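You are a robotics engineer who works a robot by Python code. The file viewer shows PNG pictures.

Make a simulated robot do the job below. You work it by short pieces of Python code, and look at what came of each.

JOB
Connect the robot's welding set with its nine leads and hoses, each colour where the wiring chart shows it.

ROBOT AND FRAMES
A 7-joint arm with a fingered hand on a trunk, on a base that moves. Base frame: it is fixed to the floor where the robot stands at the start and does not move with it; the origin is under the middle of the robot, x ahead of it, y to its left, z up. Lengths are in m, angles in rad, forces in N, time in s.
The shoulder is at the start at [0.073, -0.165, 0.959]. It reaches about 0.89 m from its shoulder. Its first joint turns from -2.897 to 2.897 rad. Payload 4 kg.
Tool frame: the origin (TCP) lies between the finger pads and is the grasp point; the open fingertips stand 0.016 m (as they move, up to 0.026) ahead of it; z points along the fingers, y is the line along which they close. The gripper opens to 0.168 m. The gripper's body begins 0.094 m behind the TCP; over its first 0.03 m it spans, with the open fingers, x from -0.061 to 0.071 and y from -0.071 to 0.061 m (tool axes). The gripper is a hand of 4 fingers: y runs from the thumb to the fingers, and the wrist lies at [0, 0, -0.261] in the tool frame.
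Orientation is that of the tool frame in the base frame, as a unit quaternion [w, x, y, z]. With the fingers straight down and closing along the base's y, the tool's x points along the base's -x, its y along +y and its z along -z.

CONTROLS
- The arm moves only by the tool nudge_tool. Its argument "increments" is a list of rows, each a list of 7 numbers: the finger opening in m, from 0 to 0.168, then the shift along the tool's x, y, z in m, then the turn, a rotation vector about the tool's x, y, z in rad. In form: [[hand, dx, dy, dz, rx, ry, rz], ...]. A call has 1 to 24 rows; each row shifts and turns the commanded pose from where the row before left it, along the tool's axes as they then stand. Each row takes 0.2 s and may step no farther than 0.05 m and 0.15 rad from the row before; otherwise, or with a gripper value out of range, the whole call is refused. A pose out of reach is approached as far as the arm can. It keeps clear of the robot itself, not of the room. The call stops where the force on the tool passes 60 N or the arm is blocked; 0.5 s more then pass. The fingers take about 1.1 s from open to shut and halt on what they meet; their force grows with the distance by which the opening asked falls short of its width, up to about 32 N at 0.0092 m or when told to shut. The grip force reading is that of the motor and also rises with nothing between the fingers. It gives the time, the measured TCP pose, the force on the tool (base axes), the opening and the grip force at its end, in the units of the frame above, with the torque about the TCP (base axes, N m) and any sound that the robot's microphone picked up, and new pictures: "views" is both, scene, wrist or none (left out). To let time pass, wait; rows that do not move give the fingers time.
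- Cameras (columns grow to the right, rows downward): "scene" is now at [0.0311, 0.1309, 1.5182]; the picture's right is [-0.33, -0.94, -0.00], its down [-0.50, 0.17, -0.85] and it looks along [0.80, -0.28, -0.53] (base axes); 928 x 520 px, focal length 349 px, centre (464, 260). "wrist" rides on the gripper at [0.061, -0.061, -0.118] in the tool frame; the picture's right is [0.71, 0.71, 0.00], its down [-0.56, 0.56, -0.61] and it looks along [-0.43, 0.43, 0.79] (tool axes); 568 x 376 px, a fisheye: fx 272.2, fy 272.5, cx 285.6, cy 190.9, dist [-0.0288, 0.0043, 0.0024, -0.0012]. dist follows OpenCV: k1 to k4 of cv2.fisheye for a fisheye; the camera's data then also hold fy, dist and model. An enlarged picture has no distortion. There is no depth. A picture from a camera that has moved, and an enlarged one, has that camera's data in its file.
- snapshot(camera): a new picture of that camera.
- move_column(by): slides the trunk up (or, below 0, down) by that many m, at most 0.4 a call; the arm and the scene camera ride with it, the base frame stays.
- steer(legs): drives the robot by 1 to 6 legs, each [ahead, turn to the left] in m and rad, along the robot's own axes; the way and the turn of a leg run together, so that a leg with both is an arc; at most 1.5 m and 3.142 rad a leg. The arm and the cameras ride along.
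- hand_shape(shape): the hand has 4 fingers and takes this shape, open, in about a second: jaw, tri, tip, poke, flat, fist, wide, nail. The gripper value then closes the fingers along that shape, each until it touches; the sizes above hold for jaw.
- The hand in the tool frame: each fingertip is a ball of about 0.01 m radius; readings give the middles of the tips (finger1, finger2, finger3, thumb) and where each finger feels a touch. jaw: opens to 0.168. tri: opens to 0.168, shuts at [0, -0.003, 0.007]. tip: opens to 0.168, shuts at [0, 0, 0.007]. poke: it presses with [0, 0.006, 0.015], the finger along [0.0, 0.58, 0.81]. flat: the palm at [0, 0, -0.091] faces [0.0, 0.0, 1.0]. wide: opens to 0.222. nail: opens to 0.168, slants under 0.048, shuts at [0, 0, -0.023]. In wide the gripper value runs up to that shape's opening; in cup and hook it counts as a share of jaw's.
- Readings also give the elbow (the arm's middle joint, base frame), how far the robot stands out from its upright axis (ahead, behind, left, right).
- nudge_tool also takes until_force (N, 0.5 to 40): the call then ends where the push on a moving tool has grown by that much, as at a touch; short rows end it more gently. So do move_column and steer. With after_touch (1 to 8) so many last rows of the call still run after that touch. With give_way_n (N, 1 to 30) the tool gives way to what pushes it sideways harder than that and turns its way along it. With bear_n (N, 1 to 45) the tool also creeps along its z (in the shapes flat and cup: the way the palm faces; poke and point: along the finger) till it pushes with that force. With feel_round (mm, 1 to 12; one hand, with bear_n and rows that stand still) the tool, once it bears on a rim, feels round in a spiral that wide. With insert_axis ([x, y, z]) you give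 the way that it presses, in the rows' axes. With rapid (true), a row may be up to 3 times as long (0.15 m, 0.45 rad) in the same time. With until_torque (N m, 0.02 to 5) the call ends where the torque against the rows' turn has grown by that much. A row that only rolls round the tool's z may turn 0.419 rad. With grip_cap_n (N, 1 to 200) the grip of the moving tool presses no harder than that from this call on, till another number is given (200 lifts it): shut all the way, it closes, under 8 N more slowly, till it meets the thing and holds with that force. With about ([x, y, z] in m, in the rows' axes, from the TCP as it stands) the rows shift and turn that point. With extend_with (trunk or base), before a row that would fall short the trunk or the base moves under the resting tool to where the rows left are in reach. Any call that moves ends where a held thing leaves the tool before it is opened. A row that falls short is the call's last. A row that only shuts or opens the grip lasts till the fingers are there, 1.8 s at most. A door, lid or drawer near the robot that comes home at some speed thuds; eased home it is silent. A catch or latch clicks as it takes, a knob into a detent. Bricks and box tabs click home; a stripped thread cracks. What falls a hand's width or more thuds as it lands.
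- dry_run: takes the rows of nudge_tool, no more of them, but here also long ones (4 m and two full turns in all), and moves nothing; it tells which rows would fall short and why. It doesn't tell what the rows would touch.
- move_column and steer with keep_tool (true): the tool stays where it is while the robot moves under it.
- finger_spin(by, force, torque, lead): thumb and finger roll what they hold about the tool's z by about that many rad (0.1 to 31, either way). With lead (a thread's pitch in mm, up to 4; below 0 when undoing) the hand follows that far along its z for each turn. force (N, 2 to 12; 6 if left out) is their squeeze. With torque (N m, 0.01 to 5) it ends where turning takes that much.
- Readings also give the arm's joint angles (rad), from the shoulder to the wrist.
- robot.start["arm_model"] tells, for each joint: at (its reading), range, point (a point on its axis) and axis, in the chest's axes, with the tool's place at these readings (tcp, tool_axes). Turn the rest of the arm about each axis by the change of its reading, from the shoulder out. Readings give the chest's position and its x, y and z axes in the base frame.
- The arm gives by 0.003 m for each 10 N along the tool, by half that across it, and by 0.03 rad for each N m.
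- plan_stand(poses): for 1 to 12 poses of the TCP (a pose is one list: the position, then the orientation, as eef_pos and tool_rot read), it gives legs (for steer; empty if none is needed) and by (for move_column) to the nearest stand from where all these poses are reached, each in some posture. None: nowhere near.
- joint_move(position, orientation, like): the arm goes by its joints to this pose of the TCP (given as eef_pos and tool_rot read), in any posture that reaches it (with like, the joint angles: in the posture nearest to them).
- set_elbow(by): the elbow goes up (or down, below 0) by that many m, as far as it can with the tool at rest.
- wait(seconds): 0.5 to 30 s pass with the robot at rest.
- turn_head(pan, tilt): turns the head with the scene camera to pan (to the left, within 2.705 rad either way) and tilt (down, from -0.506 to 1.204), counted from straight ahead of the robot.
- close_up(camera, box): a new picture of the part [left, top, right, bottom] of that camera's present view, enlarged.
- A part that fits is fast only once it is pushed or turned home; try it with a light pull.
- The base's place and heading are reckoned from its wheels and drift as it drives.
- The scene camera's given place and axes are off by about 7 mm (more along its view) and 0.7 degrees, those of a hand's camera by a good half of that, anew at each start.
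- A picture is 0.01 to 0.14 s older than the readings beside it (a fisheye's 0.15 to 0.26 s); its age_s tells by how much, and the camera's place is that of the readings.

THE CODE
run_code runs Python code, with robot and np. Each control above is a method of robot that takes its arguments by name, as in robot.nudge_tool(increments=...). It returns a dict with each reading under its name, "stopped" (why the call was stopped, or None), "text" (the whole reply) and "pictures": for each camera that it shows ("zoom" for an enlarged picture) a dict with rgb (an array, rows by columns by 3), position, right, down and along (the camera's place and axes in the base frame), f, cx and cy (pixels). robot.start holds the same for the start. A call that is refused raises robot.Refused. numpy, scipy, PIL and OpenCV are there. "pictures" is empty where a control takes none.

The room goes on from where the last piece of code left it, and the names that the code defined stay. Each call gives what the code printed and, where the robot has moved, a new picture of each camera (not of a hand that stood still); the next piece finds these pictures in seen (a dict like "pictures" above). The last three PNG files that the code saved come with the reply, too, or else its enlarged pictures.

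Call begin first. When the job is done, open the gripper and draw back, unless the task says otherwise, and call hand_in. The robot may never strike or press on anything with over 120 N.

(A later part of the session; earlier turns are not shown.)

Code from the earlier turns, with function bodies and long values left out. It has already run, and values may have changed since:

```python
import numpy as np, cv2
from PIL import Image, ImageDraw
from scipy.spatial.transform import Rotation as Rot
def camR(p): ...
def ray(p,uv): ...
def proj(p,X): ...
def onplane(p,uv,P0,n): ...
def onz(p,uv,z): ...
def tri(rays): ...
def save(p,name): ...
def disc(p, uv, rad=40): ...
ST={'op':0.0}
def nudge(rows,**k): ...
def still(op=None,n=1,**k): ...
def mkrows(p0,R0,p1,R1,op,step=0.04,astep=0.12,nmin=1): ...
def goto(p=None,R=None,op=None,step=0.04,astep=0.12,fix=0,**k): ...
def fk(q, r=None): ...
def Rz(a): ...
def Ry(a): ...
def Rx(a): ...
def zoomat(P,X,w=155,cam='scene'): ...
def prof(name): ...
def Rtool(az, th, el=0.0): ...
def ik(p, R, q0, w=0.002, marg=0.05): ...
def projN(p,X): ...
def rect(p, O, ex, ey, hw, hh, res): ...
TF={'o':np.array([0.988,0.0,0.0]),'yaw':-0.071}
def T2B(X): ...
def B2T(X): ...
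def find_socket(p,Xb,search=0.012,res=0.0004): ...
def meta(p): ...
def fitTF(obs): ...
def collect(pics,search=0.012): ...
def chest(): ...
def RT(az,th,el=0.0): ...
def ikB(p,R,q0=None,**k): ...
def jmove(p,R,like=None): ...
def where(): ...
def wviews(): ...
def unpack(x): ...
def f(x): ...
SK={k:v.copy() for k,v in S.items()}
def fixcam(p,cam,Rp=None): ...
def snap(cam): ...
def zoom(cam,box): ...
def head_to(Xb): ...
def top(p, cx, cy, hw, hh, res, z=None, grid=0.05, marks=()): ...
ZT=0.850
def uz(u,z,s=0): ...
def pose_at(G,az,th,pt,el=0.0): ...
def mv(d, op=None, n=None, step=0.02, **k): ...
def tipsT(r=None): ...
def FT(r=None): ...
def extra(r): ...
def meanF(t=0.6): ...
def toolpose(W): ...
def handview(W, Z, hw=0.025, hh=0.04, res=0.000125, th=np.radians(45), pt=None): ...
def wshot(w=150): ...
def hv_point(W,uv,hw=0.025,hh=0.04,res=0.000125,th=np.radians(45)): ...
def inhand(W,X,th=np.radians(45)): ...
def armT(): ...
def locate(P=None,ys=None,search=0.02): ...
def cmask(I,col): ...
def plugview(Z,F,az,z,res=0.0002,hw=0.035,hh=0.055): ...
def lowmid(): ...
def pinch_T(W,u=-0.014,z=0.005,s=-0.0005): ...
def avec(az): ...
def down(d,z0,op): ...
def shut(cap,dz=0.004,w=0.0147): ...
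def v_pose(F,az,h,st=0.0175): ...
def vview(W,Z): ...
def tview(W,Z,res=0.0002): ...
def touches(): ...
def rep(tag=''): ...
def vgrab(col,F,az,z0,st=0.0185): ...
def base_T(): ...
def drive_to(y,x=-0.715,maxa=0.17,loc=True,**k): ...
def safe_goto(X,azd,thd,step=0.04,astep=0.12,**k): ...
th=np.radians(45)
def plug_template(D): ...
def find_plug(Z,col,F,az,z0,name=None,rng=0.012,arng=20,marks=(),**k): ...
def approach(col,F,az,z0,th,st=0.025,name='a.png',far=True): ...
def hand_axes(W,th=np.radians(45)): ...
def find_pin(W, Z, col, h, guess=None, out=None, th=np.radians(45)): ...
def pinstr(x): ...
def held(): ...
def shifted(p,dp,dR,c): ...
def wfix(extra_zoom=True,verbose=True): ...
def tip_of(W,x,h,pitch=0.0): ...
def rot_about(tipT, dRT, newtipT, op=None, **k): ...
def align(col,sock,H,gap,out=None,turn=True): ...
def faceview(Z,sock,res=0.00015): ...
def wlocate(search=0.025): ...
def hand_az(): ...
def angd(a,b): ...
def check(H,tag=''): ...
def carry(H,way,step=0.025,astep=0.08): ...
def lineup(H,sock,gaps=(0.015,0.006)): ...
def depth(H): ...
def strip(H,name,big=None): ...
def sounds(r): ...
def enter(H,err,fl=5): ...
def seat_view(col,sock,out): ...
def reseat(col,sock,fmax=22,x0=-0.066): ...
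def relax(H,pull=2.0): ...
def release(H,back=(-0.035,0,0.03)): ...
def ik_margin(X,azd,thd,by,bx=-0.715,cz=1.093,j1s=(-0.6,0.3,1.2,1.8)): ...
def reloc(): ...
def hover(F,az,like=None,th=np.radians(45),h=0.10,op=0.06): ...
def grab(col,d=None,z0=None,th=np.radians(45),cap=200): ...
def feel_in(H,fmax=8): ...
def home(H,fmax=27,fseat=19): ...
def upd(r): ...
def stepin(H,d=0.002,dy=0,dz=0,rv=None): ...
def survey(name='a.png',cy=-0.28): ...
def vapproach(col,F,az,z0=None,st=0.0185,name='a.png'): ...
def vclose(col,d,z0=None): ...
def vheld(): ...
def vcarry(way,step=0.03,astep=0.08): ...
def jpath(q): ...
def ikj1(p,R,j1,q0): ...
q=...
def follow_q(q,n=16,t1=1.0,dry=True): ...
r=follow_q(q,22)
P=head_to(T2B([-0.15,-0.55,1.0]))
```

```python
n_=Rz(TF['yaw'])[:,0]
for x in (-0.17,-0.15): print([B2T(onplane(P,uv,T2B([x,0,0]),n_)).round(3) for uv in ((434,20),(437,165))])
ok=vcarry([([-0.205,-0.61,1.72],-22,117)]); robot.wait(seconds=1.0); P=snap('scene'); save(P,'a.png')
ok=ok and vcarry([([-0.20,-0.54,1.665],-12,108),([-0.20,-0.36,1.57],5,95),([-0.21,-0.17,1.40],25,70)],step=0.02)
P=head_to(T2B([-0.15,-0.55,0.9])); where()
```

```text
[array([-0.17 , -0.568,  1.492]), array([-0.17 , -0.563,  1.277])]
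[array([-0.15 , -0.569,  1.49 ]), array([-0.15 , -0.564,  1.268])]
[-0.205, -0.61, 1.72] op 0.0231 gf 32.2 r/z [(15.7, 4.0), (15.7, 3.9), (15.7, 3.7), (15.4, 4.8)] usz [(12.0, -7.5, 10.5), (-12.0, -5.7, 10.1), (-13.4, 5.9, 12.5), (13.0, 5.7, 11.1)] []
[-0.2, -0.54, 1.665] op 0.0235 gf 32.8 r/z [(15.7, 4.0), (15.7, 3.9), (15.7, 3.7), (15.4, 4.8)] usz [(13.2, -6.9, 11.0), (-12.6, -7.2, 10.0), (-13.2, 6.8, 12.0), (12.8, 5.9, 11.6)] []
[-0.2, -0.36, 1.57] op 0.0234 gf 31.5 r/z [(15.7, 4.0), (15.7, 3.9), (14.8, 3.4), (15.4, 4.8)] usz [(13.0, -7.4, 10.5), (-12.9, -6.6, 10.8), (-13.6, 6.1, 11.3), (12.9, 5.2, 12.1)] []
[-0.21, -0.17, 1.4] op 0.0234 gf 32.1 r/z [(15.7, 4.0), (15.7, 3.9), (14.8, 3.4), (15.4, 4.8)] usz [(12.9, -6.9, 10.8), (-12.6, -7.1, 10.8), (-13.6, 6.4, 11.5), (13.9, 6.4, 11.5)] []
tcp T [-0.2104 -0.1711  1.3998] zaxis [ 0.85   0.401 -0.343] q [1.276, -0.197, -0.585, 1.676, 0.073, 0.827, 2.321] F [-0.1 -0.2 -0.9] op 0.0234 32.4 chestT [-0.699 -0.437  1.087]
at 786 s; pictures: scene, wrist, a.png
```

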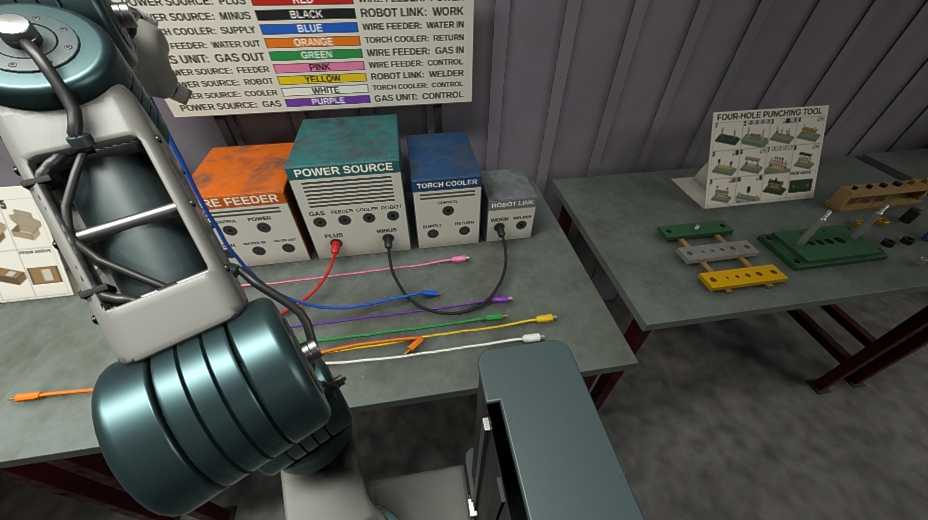

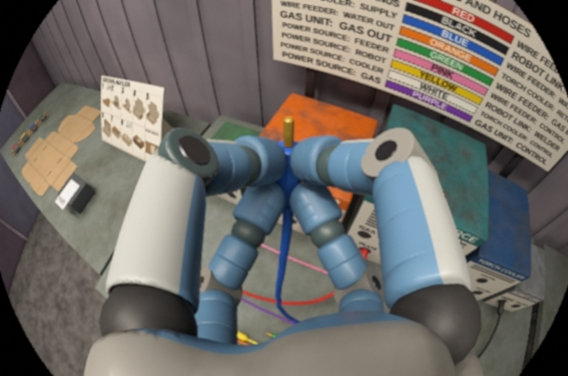

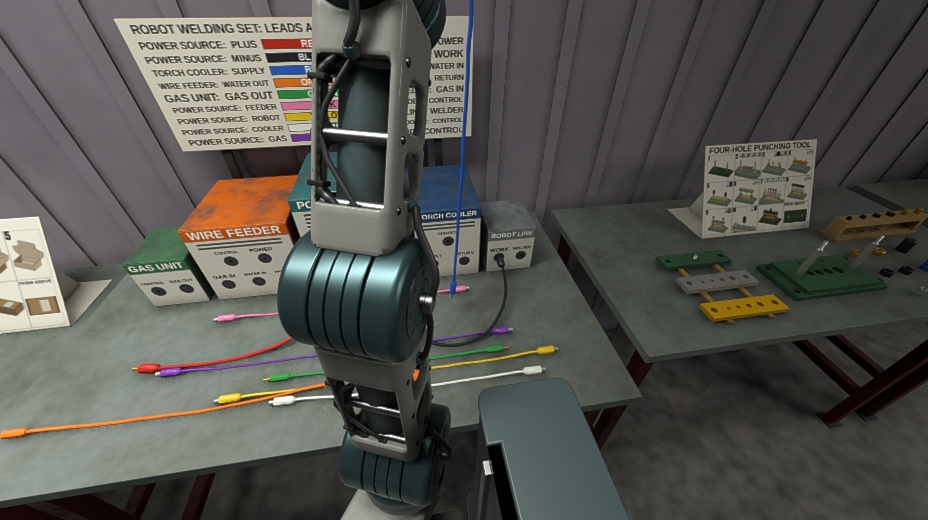

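```python
ok=vcarry([([-0.21,-0.17,1.22],35,50)],step=0.02)
drive_to(-0.25,x=-0.70,loc=False); rep()
ok=ok and vcarry([([-0.17,0.06,1.02],55,25),([-0.135,0.10,0.895],68,0)],step=0.02)
P=head_to(T2B([-0.15,-0.3,0.9])); where(); print(armT())
```

```text
[-0.21, -0.17, 1.22] op 0.0234 gf 32.0 r/z [(15.7, 4.0), (15.7, 3.9), (16.0, 4.0), (15.4, 4.8)] usz [(13.2, -5.3, 11.6), (-12.8, -6.0, 11.6), (-12.7, 6.1, 12.3), (12.6, 6.8, 11.2)] []
 op 0.0234 gf 32.5 r/z [(15.7, 4.0), (15.7, 3.9), (16.0, 4.0), (15.4, 4.8)] usz [(12.4, -6.9, 11.0), (-13.9, -6.9, 11.0), (-13.3, 6.8, 12.1), (13.5, 6.4, 11.9)] []
[-0.17, 0.06, 1.02] op 0.0234 gf 32.7 r/z [(15.7, 4.0), (15.7, 3.9), (16.0, 4.0), (15.4, 4.8)] usz [(12.5, -7.1, 10.9), (-13.1, -6.2, 10.9), (-13.6, 6.6, 12.2), (13.6, 5.9, 12.4)] []
[-0.135, 0.1, 0.895] op 0.0234 gf 31.6 r/z [(15.7, 4.0), (15.7, 3.9), (16.0, 4.0), (15.4, 4.8)] usz [(12.7, -6.8, 11.6), (-12.7, -7.4, 10.2), (-13.4, 6.6, 11.5), (13.4, 6.6, 12.1)] []
tcp T [-0.1341  0.1021  0.8957] zaxis [ 0.006  0.002 -1.   ] q [1.337, -0.323, 0.75, 1.295, 0.0, 1.091, 1.728] F [ 0.3 -0.2 -0.2] op 0.0234 31.6 chestT [-0.701 -0.251  1.088]
[[-0.54  -0.152  1.008]
 [-0.366 -0.043  1.255]
 [-0.193  0.066  1.191]
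 [-0.136  0.101  1.157]]
at 796 s; pictures: scene, wrist
```

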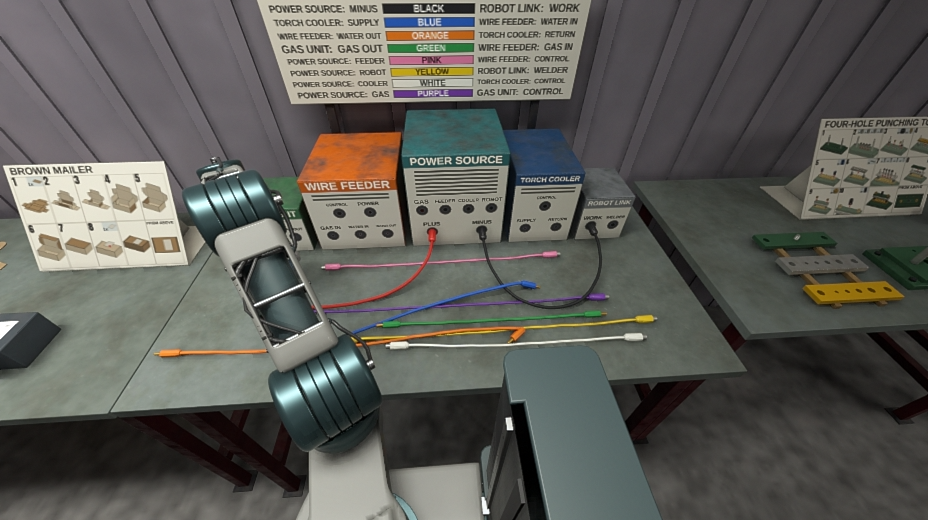

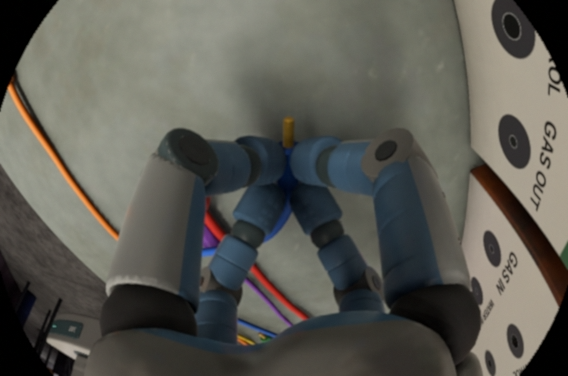

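```python
r=mv([0,0,-0.03],n=20,until_force=2.0); rep('down'); print(tipsT()[:,2]-ZT)
r=still(0.042,3); r=mv([0,0,0.08])
r=safe_goto([-0.17,0.07,1.02],50,40); still(0.12,3)
W=wlocate(); save(top(W,-0.2,0.0,0.3,0.22,0.0007),'a.png')
```

```text
down op 0.0234 gf 31.8 r/z [(15.7, 4.0), (15.0, 4.0), (16.0, 4.0), (15.4, 4.8)] usz [(12.5, -7.0, 11.3), (-13.0, -6.4, 11.3), (-13.6, 6.0, 12.2), (13.3, 7.9, 11.9)] ["stopped in row 18: the force on the tool changed by as much as was asked; the commanded pose now lies on the row's line, as far along as the tool got"]
[0.0175 0.0174 0.0173 0.0166]
wlocate 7 4 rms 0.00031 shift [-0.0009 -0.0049  0.    ] 0.0017 base (array([-0.7008, -0.2453]), np.float64(1.5734140609370326))
at 806 s; pictures: scene, wrist, a.png
```

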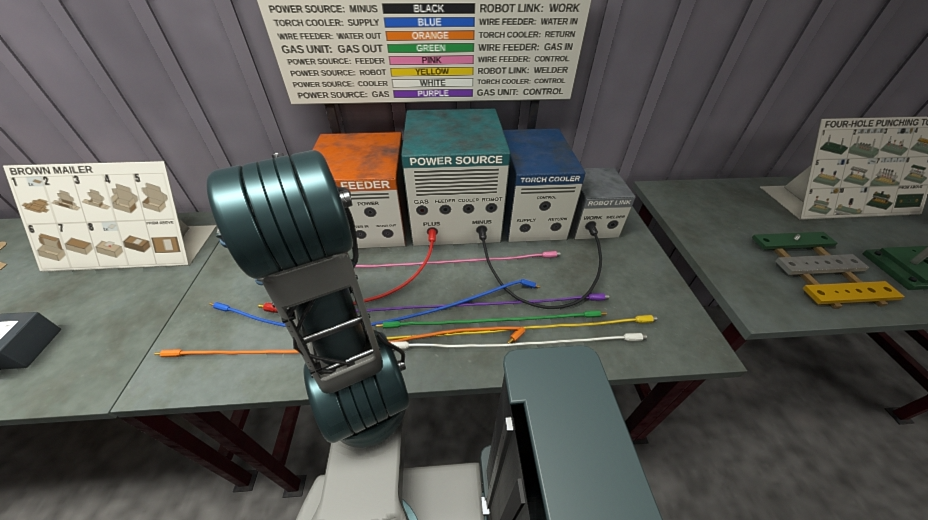

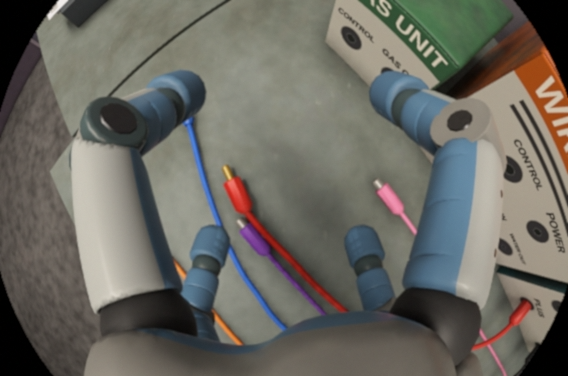

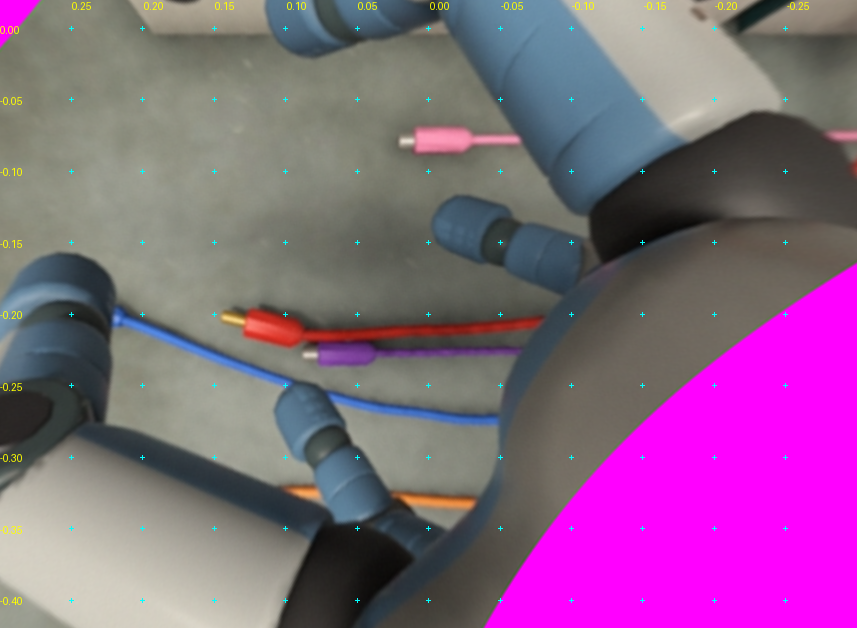

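```python
r=safe_goto([-0.2,0.0,1.05],30,45,op=0.06)
drive_to(-0.1,x=-0.70,loc=False); W=wlocate()
r=safe_goto([-0.2,0.22,0.98],65,45); still(n=2); W,Z=wshot(200); L=[]
F,az,info=find_plug(Z,'blue',[-0.185,0.26],np.radians(65),ZT,L,rng=0.02); print(F,np.degrees(az),info)
F,az,d=approach('blue',F,az,ZT,th,st=0.026,name=L); where(); save(np.hstack(L),'a.png')
```

```text
wlocate 14 6 rms 0.00037 shift [-0.0002  0.0034  0.    ] 0.0033 base (array([-0.7005, -0.1007]), np.float64(1.5661368064333423))
[-0.1896  0.2514  0.8573] 68.86041171229651 {'score': np.float64(0.93)}
far [-0.1894  0.2519  0.8573] 69.0 {'score': np.float64(0.86)}
near [-0.1885  0.2517  0.8573] 68.9 {'score': np.float64(0.88)} d [-0.001  -0.0006 -0.0301]
tcp T [-0.1962  0.235   0.9002] zaxis [ 0.249  0.658 -0.711] q [1.698, -0.428, 0.422, 2.236, -0.592, -0.052, 1.581] F [-0.6 -0.9 -0.4] op 0.0428 0.1 chestT [-0.7   -0.103  1.086]
at 813 s; pictures: scene, wrist, a.png
```

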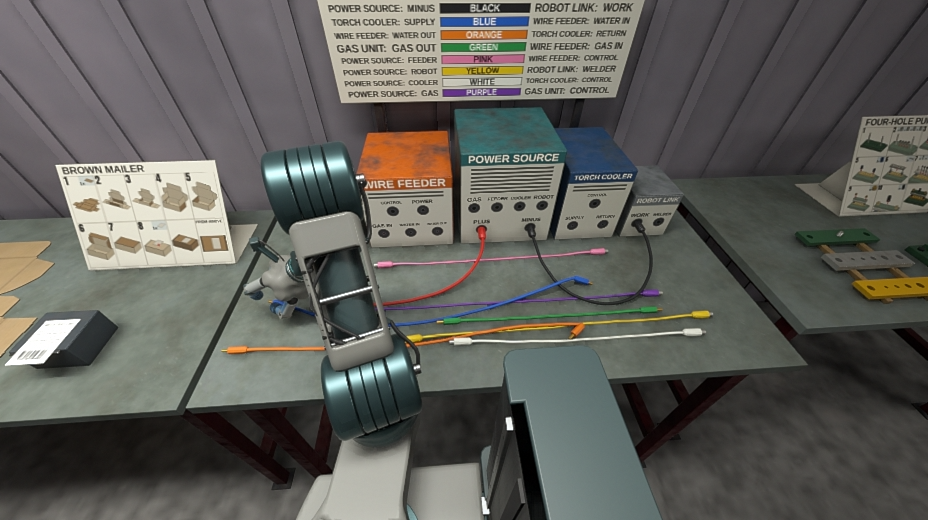

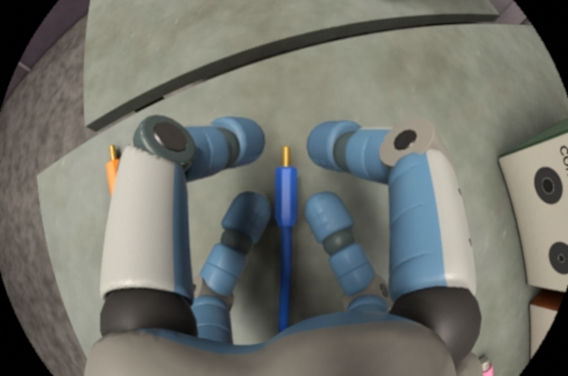

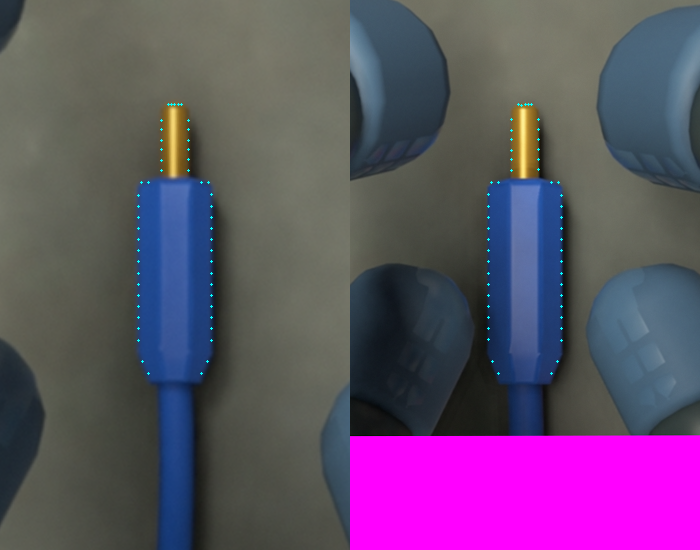

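```python
src = r'''
CFG=dict(th=np.radians(45))
def hand_axes(W,th=None):
    p,R=toolpose(W); M=Rtool(0,CFG['th']).T; return p,R@M[:,0],R@M[:,1],R@M[:,2]
def hand_az():
    z=Rz(-TF['yaw'])@ST['R']@Rtool(0,CFG['th']).T[:,0]; return np.arctan2(z[1],z[0])
def shut(cap,w=0.0147,extra_dz=0.0028):
    d=ST['R'].T@np.array([0,0,-1.]); op0=ST['op']; oc=2*((w/2+0.0072)*1.414-0.0088)
    tot=(op0-oc)/2*0.707*abs(np.sin(np.arccos(-ST['R'][2,2])))+extra_dz
    n=4; rows=[[op0+(oc-op0)*(i+1)/n,*(d*tot/n),0,0,0] for i in range(n)]
    nudge(rows+[[oc-0.004,0,0,0,0,0,0]],grip_cap_n=cap); r=still(0.0,1); return r
'''
open('h31.py','w').write(src); exec(src)
CFG['th']=th=np.radians(55)
L=[]; F,az,d=approach('blue',F,az,ZT,th,st=0.025,name=L,far=False)
H=grab('blue',d); print(meanF(0.5)); mv([0,0,0.04],step=0.0125); check(H,'lift'); robot.wait(seconds=3); check(H,'wait'); strip(H,'a.png')
```

```text
near [-0.1889  0.2522  0.8573] 69.0 {'score': np.float64(0.91)} d [-0.0028  0.0003 -0.0295]
down [0.0105 0.012 ]
shut op 0.0299 gf 31.7 r/z [(2.9, -4.1), (17.8, 3.3), (18.5, 4.5), (12.2, -0.3)] usz [None, (-14.4, -6.9, 3.6), (-14.8, 7.8, 4.6), None] []
tips h 0.0131 h -0.0187 a 38.2 s -0.1 yaw 2.0 sc 0.943 0.71 F [-0.2 -0.3  5.6]
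[ 0.2164 -0.0466  5.17  ]
lift op 0.0285 gf 32.2 r/z [(2.2, -3.9), (15.9, 2.1), (15.3, 3.3), (12.0, -0.2)] usz [None, (-13.7, -6.9, 5.8), (-13.7, 6.4, 6.0), None] []
      a 39.4 s -1.3 yaw -0.9 sc 0.943 0.72
wait op 0.0285 gf 32.2 r/z [(2.2, -3.9), (15.9, 2.1), (15.3, 3.3), (12.0, -0.2)] usz [None, (-13.7, -6.9, 5.8), (-13.7, 6.4, 6.0), None] []
      a 39.5 s -1.2 yaw -0.6 sc 0.945 0.75
at 839 s; pictures: scene, wrist, a.png
```

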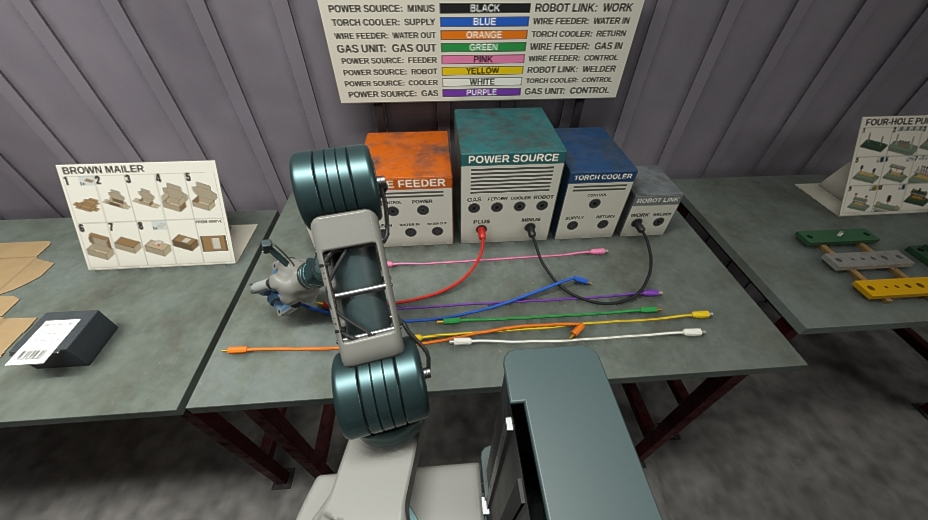

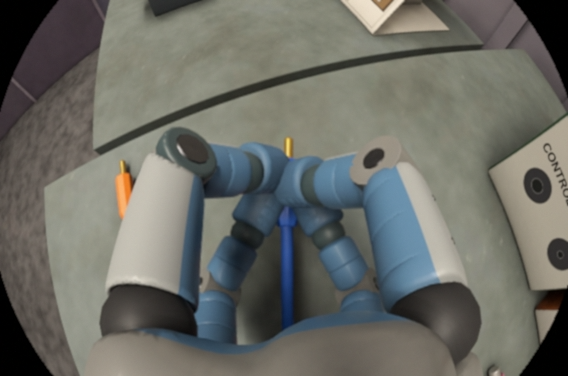

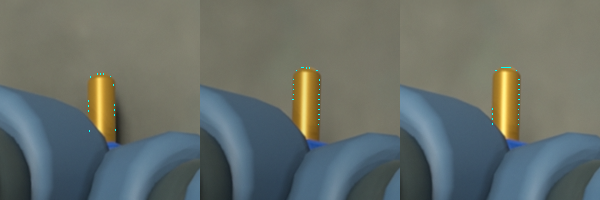

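```python
W,Zw=wshot(); x,sc=find_pin(W,Zw,'blue',H['h'],H['x']); tip,ax=tip_of(W,x,H['h'])
P=head_to(T2B(tip)); Zs=zoomat(P,T2B(tip-0.02*ax),80)
im=Image.fromarray(Zs['rgb']); dr=ImageDraw.Draw(im)
for t in (0,0.016,0.056):
    u,v=proj(Zs,T2B(tip-t*ax)); dr.ellipse([u-3,v-3,u+3,v+3],outline=(255,0,255))
im.save('a.png')
```

```text
at 844 s; pictures: scene, wrist, a.png
```

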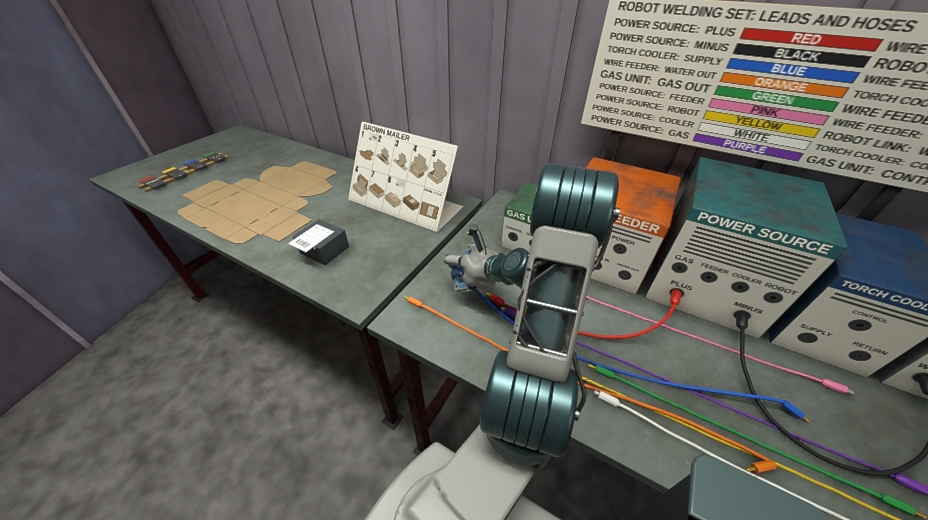

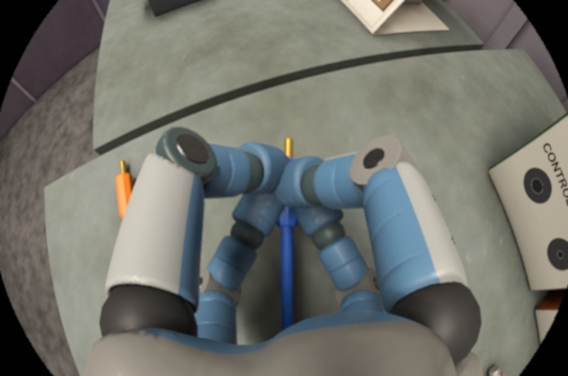

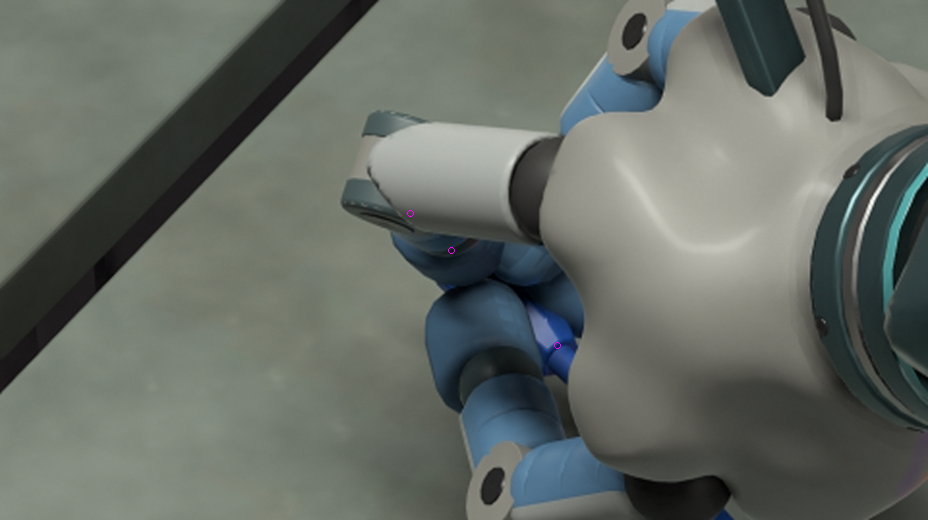

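```python
ok=carry(H,[([-0.17,0.15,0.97],50,62),([-0.14,0.02,0.97],20,62),([-0.088,-0.082,0.926],0,55)],step=0.02,astep=0.06)
if ok: err=lineup(H,'WF_WATERIN'); strip(H,'a.png',H['Z'])
else: strip(H,'a.png')
P=head_to(T2B([-0.15,-0.35,0.9]))
```

```text
[-0.17, 0.15, 0.97] op 0.0285 gf 32.0 r/z [(2.2, -3.9), (15.9, 2.1), (15.3, 3.3), (12.0, -0.2)] usz [None, (-13.5, -6.4, 6.4), (-13.5, 6.4, 6.4), None] []
      a 39.8 s -1.4 yaw -1.1 sc 0.963 0.78
goto residual 0.0046 0.007 []
[-0.14, 0.02, 0.97] op 0.0285 gf 32.3 r/z [(2.2, -3.9), (15.9, 2.1), (15.3, 3.3), (12.0, -0.2)] usz [None, (-13.5, -6.0, 7.6), (-13.8, 7.4, 7.9), None] []
      a 40.3 s -2.2 yaw -2.4 sc 0.983 0.78
[-0.088, -0.082, 0.926] op 0.0284 gf 32.4 r/z [(2.2, -3.9), (15.9, 2.1), (15.3, 3.3), (12.0, -0.2)] usz [None, (-13.4, -7.4, 9.1), (-13.7, 5.4, 9.4), None] []
      a 40.9 s -2.5 yaw -2.8 sc 0.991 0.74
wfix ['GU_CONTROL', 'GU_GASOUT', 'PS_GAS', 'WF_CONTROL', 'WF_GASIN', 'WF_POWER', 'WF_WATERIN', 'WF_WATEROUT'] dp [-0.2 -0.6 -0.9] dr [-0.9 -0.6  3.1] res 0.37
 pin a 41.2 s -2.7 yaw -2.8 sc 0.992 sc 0.76 tip-sock mm [-48.1  -2.7   2. ] axis [ 0.999 -0.041 -0.001] seen
wfix ['GU_CONTROL', 'GU_GASOUT', 'PS_GAS', 'WF_CONTROL', 'WF_GASIN', 'WF_POWER', 'WF_WATERIN', 'WF_WATEROUT'] dp [ 0.8  1.2 -1.3] dr [ 0.2 -2.3  3.4] res 0.38
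 pin a 41.5 s -3.1 yaw -3.5 sc 1.011 sc 0.76 tip-sock mm [-15.   -1.5  -0.1] axis [ 1.    -0.017  0.   ] seen
wfix ['GU_CONTROL', 'GU_GASOUT', 'PS_GAS', 'WF_CONTROL', 'WF_GASIN', 'WF_POWER', 'WF_WATERIN', 'WF_WATEROUT'] dp [ 0.   0.2 -1.7] dr [-0.4 -3.7  4.5] res 0.41
 pin a 41.8 s -3.2 yaw -3.5 sc 1.010 sc 0.81 tip-sock mm [-5.7  0.4  0.6] axis [ 1. -0. -0.] seen
at 865 s; pictures: scene, wrist, a.png
```

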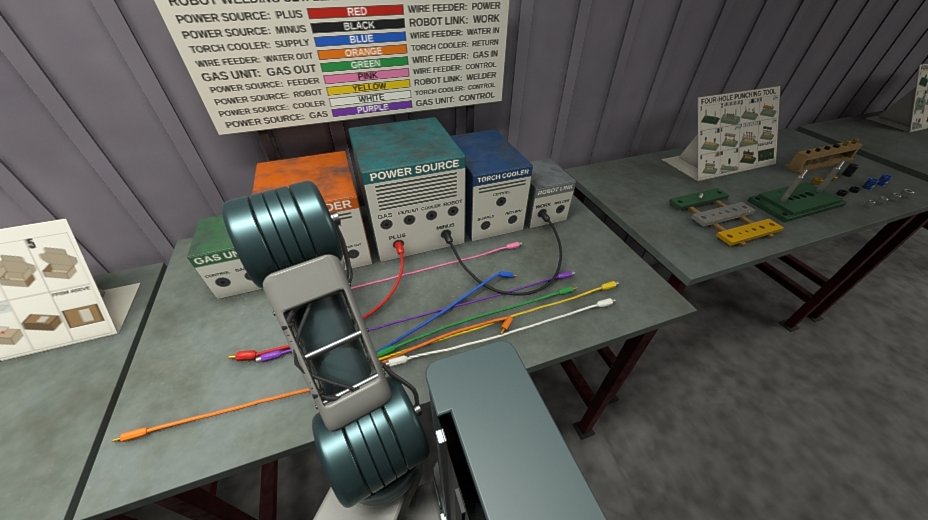

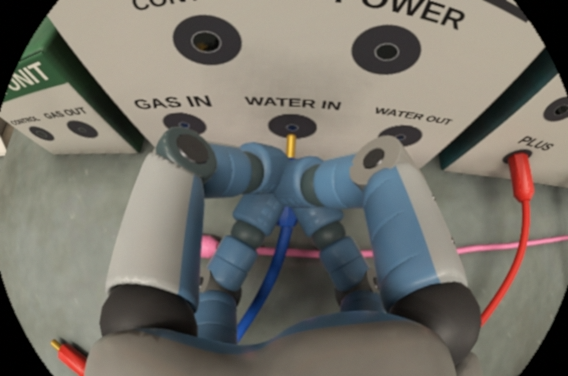

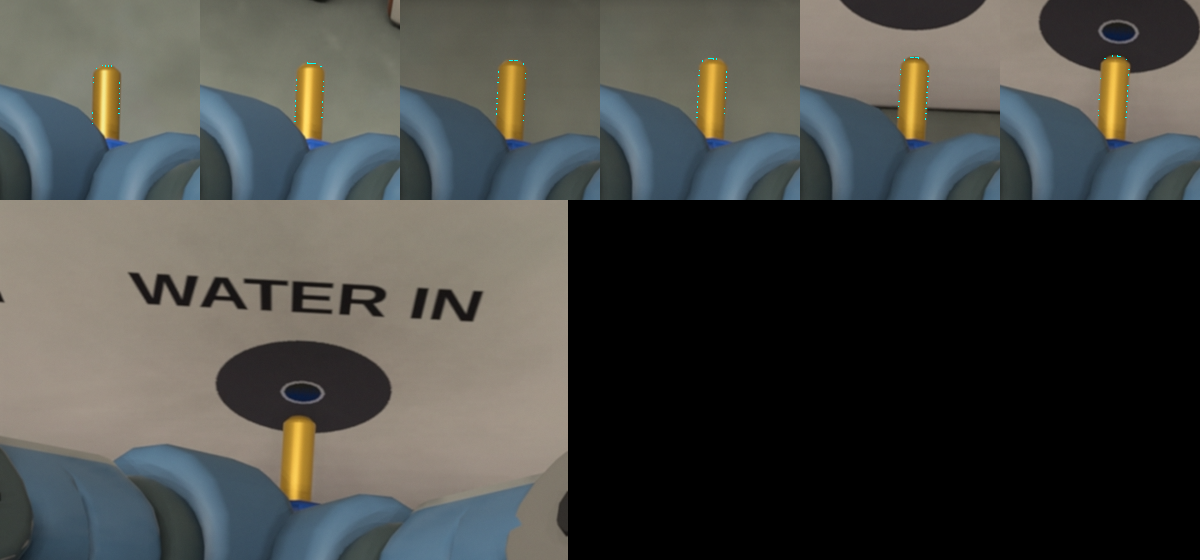

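```python
import inspect, glob, re
fs=sorted(glob.glob('h*.py'),key=lambda s:int(re.findall(r'\d+',s)[0]))
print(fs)
src={}
import ast
for f in fs:
    t=open(f).read()
    try:
        tr=ast.parse(t)
    except Exception as e:
        print(f,e);continue
    for n in tr.body:
        if isinstance(n,ast.FunctionDef):
            src[n.name]=(f,ast.get_source_segment(t,n))
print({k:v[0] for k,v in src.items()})
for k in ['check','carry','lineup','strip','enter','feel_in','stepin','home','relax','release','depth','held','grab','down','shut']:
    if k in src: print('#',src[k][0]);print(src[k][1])
```

```text
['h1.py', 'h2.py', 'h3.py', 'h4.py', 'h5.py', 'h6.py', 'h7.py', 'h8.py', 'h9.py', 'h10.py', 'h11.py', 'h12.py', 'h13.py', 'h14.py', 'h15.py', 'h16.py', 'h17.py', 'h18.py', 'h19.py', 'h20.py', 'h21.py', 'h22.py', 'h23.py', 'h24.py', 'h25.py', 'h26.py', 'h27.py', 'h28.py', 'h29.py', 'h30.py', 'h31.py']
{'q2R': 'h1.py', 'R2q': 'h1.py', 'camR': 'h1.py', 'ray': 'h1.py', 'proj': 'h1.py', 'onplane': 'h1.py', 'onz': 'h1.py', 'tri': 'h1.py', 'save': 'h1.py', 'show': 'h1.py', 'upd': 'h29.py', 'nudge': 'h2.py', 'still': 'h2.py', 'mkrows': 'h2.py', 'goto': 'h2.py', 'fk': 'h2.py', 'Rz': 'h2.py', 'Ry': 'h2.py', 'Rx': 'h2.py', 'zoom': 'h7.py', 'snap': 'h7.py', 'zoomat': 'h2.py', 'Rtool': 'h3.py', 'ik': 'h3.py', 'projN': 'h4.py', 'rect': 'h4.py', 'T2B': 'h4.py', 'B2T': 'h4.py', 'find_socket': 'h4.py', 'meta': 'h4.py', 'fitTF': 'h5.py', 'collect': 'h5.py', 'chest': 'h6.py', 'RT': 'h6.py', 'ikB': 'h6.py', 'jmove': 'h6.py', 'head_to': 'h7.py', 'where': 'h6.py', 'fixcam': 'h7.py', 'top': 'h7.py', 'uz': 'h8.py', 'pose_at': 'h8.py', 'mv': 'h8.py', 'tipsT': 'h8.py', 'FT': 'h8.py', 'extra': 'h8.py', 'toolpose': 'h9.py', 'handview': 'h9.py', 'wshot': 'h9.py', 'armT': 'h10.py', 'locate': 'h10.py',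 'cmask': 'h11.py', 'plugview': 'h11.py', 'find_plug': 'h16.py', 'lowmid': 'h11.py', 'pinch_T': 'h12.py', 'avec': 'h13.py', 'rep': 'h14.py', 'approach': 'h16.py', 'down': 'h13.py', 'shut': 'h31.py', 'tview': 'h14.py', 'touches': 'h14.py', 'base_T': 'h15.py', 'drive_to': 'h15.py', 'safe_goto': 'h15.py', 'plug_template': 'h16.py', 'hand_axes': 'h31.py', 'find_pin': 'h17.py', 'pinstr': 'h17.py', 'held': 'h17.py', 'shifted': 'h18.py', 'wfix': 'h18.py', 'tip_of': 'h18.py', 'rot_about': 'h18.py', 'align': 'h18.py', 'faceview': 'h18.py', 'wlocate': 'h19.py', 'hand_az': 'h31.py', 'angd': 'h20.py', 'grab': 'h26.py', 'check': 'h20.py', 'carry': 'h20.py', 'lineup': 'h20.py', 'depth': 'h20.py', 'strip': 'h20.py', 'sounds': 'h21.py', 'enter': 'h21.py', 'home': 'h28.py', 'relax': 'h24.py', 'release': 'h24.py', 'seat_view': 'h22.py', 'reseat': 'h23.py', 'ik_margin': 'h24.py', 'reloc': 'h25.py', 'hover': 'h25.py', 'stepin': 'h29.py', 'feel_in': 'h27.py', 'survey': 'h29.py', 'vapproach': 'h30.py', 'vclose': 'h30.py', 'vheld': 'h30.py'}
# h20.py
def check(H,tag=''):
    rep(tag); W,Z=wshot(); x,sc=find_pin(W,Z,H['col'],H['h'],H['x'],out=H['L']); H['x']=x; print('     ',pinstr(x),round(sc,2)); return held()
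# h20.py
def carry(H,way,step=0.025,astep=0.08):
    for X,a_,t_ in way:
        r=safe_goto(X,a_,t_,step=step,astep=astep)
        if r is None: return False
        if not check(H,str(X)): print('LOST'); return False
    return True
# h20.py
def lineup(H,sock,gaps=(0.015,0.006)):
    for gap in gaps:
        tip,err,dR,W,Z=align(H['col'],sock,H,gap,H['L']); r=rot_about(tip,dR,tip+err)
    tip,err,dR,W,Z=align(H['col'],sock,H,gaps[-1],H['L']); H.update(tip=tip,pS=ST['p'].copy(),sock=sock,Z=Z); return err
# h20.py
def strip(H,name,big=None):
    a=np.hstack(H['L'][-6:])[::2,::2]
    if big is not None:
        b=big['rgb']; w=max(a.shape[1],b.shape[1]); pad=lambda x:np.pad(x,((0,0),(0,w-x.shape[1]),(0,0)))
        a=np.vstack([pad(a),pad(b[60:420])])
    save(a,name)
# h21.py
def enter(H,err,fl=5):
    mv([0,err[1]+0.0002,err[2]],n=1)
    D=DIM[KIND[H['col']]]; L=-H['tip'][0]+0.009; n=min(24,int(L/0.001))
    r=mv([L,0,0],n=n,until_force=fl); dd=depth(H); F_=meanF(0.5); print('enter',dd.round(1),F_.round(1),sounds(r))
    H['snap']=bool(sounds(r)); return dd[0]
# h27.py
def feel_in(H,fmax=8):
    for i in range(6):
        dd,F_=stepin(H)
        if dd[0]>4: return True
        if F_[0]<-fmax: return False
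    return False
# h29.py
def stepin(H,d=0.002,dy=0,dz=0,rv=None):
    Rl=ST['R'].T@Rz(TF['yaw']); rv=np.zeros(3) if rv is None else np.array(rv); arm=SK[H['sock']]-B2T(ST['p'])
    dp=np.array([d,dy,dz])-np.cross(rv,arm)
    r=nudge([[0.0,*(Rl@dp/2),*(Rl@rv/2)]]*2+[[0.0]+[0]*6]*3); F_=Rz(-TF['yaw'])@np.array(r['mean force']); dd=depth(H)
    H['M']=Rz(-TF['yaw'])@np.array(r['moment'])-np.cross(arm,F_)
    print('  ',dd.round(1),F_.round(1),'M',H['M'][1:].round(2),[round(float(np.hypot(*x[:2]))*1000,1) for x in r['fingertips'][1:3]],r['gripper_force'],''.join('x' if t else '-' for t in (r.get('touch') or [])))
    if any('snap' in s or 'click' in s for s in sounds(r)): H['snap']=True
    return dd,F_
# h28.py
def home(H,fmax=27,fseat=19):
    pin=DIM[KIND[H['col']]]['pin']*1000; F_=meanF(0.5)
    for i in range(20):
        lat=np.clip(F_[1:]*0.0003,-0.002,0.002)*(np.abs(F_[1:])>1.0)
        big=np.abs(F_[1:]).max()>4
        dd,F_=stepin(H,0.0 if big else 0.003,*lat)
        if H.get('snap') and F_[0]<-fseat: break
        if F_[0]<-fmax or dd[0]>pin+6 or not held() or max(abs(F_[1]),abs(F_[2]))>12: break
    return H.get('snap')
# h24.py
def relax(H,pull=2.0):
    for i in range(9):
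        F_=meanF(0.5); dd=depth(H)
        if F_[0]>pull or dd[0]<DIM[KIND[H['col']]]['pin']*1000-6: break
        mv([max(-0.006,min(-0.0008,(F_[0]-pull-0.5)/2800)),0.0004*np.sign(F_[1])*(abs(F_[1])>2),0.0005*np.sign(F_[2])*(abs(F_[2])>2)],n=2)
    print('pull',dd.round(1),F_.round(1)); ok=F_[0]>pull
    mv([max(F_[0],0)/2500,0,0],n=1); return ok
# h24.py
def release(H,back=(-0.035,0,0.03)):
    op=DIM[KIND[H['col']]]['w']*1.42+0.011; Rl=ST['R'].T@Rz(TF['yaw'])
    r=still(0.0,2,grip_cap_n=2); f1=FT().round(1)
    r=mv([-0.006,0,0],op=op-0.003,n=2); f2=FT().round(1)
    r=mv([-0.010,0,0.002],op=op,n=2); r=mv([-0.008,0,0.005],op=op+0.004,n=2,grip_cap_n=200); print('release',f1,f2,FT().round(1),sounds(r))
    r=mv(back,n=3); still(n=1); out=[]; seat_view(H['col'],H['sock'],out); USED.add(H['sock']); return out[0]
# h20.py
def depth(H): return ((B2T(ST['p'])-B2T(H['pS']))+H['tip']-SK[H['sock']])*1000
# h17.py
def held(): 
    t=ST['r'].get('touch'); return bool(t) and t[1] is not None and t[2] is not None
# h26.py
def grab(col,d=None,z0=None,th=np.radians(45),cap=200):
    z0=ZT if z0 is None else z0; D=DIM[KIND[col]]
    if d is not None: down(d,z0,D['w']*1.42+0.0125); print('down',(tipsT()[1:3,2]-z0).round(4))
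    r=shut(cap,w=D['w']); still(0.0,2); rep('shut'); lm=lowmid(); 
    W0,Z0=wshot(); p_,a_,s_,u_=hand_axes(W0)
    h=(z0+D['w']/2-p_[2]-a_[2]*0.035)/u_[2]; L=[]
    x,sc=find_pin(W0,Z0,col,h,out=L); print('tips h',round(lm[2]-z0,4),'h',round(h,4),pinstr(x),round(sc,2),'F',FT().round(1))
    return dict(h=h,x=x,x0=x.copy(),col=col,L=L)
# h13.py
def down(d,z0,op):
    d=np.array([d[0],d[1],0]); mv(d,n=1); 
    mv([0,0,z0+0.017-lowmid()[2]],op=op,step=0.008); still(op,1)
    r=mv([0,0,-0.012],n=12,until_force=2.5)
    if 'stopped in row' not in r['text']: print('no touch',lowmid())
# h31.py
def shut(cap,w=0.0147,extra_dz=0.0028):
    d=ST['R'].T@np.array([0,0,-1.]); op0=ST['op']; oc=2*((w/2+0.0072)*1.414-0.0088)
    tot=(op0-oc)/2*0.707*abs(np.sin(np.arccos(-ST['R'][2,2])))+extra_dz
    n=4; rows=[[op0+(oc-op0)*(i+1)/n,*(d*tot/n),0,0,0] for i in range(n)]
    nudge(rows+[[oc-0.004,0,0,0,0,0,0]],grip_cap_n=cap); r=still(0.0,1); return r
at 865 s; pictures: none, as the robot has not moved
```

```python
W,Z=wshot(170); save(Z['rgb'],'a.png')
S=snap('scene'); print(proj(S,T2B(SK['WF_WATERIN']))); save(S['rgb'],'b.png')
rep(); print(H['h'],pinstr(H['x0']),pinstr(H['x']),err,depth(H))
save(W['rgb'],'c.png')
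```

```text
[324.3038 260.2545]
 op 0.0279 gf 32.1 r/z [(2.2, -3.9), (17.7, 3.2), (15.3, 3.3), (12.0, -0.2)] usz [None, (-13.8, -7.8, 8.0), (-13.9, 5.3, 9.6), None] []
-0.018700729860469018 a 38.2 s -0.1 yaw 2.0 sc 0.943 a 41.8 s -3.2 yaw -3.5 sc 1.010 [-0.0003 -0.0004 -0.0006] [-5.7414  0.4611  0.583 ]
at 869 s; pictures: a.png, b.png, c.png
```

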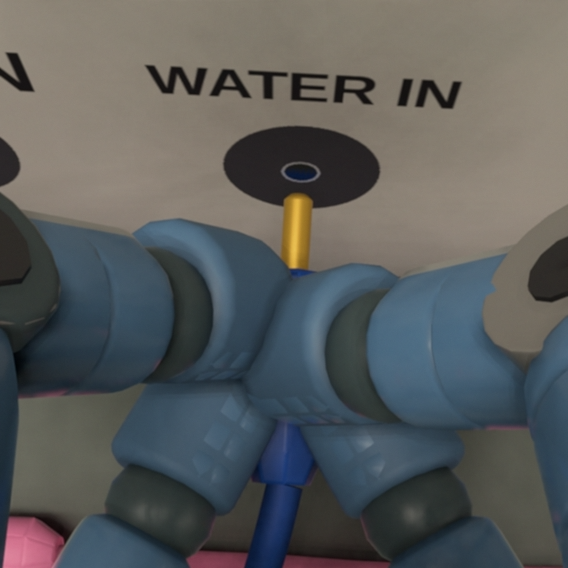

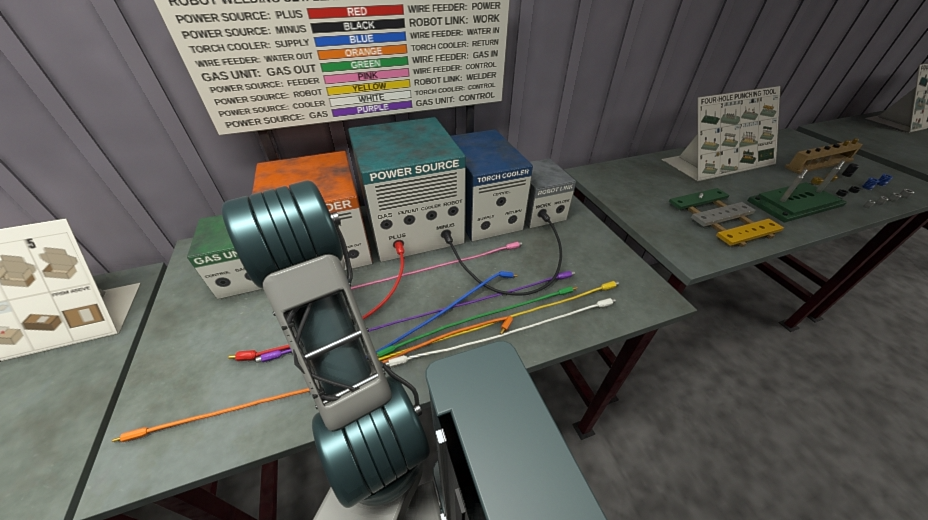

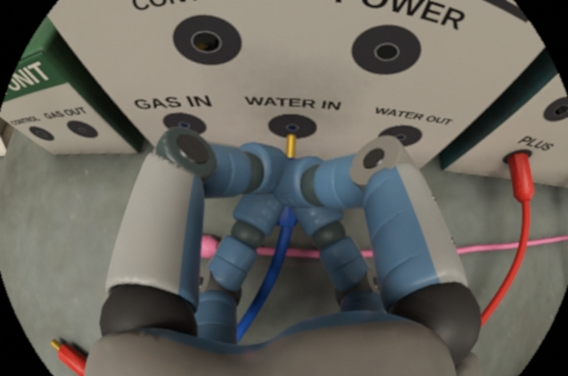

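```python
t0=H['tip']+np.array([-0.003,0,0.0055])
r=rot_about(t0,Ry(np.radians(3)),SK['WF_WATERIN']+[-0.006,0,0])
H['tip']=SK['WF_WATERIN']+[-0.006,0,0]; H['pS']=ST['p'].copy()
r=mv([0.014,0,0],n=14,until_force=2.5); print(depth(H).round(1),meanF(0.5).round(1)); rep()
W,Z=wshot(120); save(Z['rgb'],'a.png')
```

```text
[4.9 1.  0.9] [ 0.1 -0.1 -0.5]
 op 0.0278 gf 31.6 r/z [(2.2, -3.9), (17.7, 3.2), (15.3, 3.3), (12.0, -0.2)] usz [None, (-13.9, -7.1, 10.5), (-14.0, 5.9, 10.4), None] []
at 876 s; pictures: scene, wrist, a.png
```

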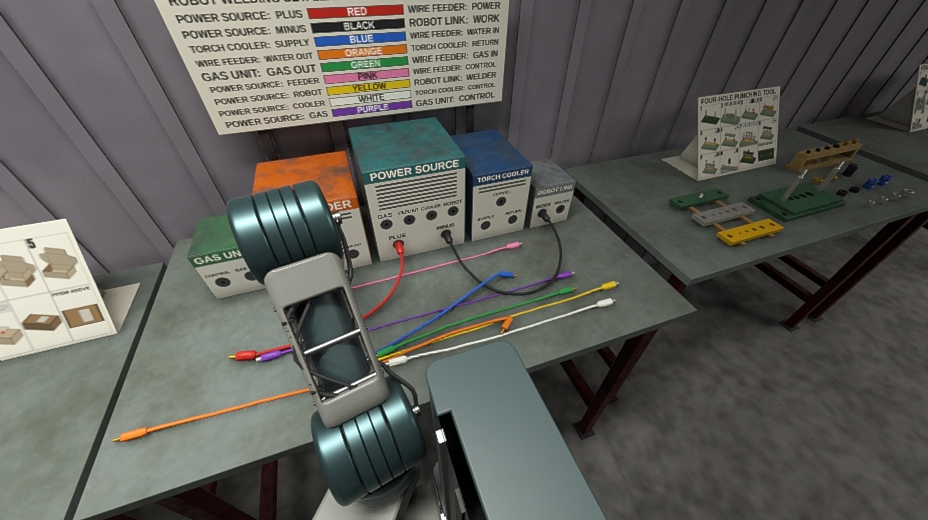

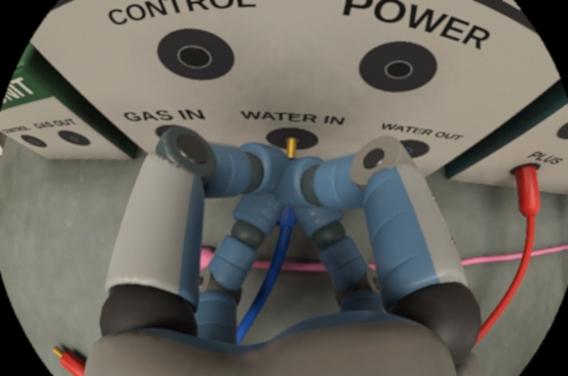

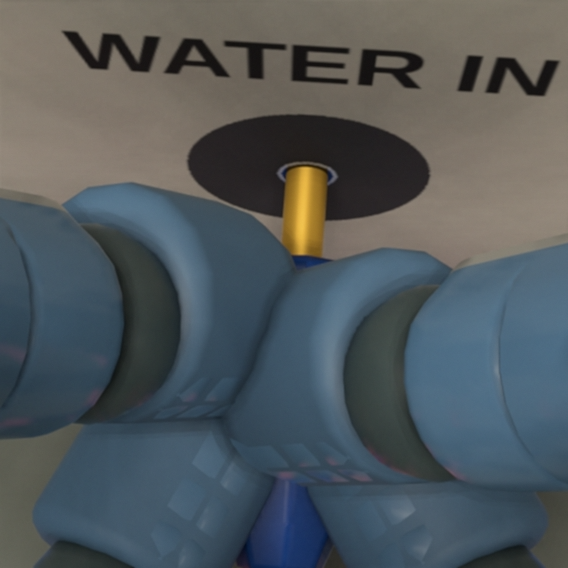

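```python
for i in range(4):
    dd,F_=stepin(H,0.002)
    if F_[0]<-9 or not held(): break
rep()
W,Z=wshot(120); save(Z['rgb'],'a.png')
```

```text
[4.8 1.1 1. ] [-2.8 -0.6 -1.2] M [-0.03 -0.04] [17.7, 15.5] 32.6 -xx-
   [5.4 1.1 0.7] [-5.9 -0.  -0.8] M [-0.02 -0.  ] [17.7, 15.5] 32.3 -xx-
   [ 4.1  1.3 -0.6] [-8.9 -0.9 -0. ] M [ 0.01 -0.03] [17.7, 15.5] 31.0 -xx-
   [ 5.1  1.1 -0.4] [-12.    0.6   0.2] M [ 0.05 -0.09] [17.7, 15.5] 31.6 -xx-
 op 0.0279 gf 31.6 r/z [(2.2, -3.9), (17.7, 3.2), (15.5, 2.4), (12.0, -0.2)] usz [None, (-13.6, -7.0, 10.3), (-14.4, 5.7, 10.0), None] []
at 884 s; pictures: scene, wrist, a.png
```

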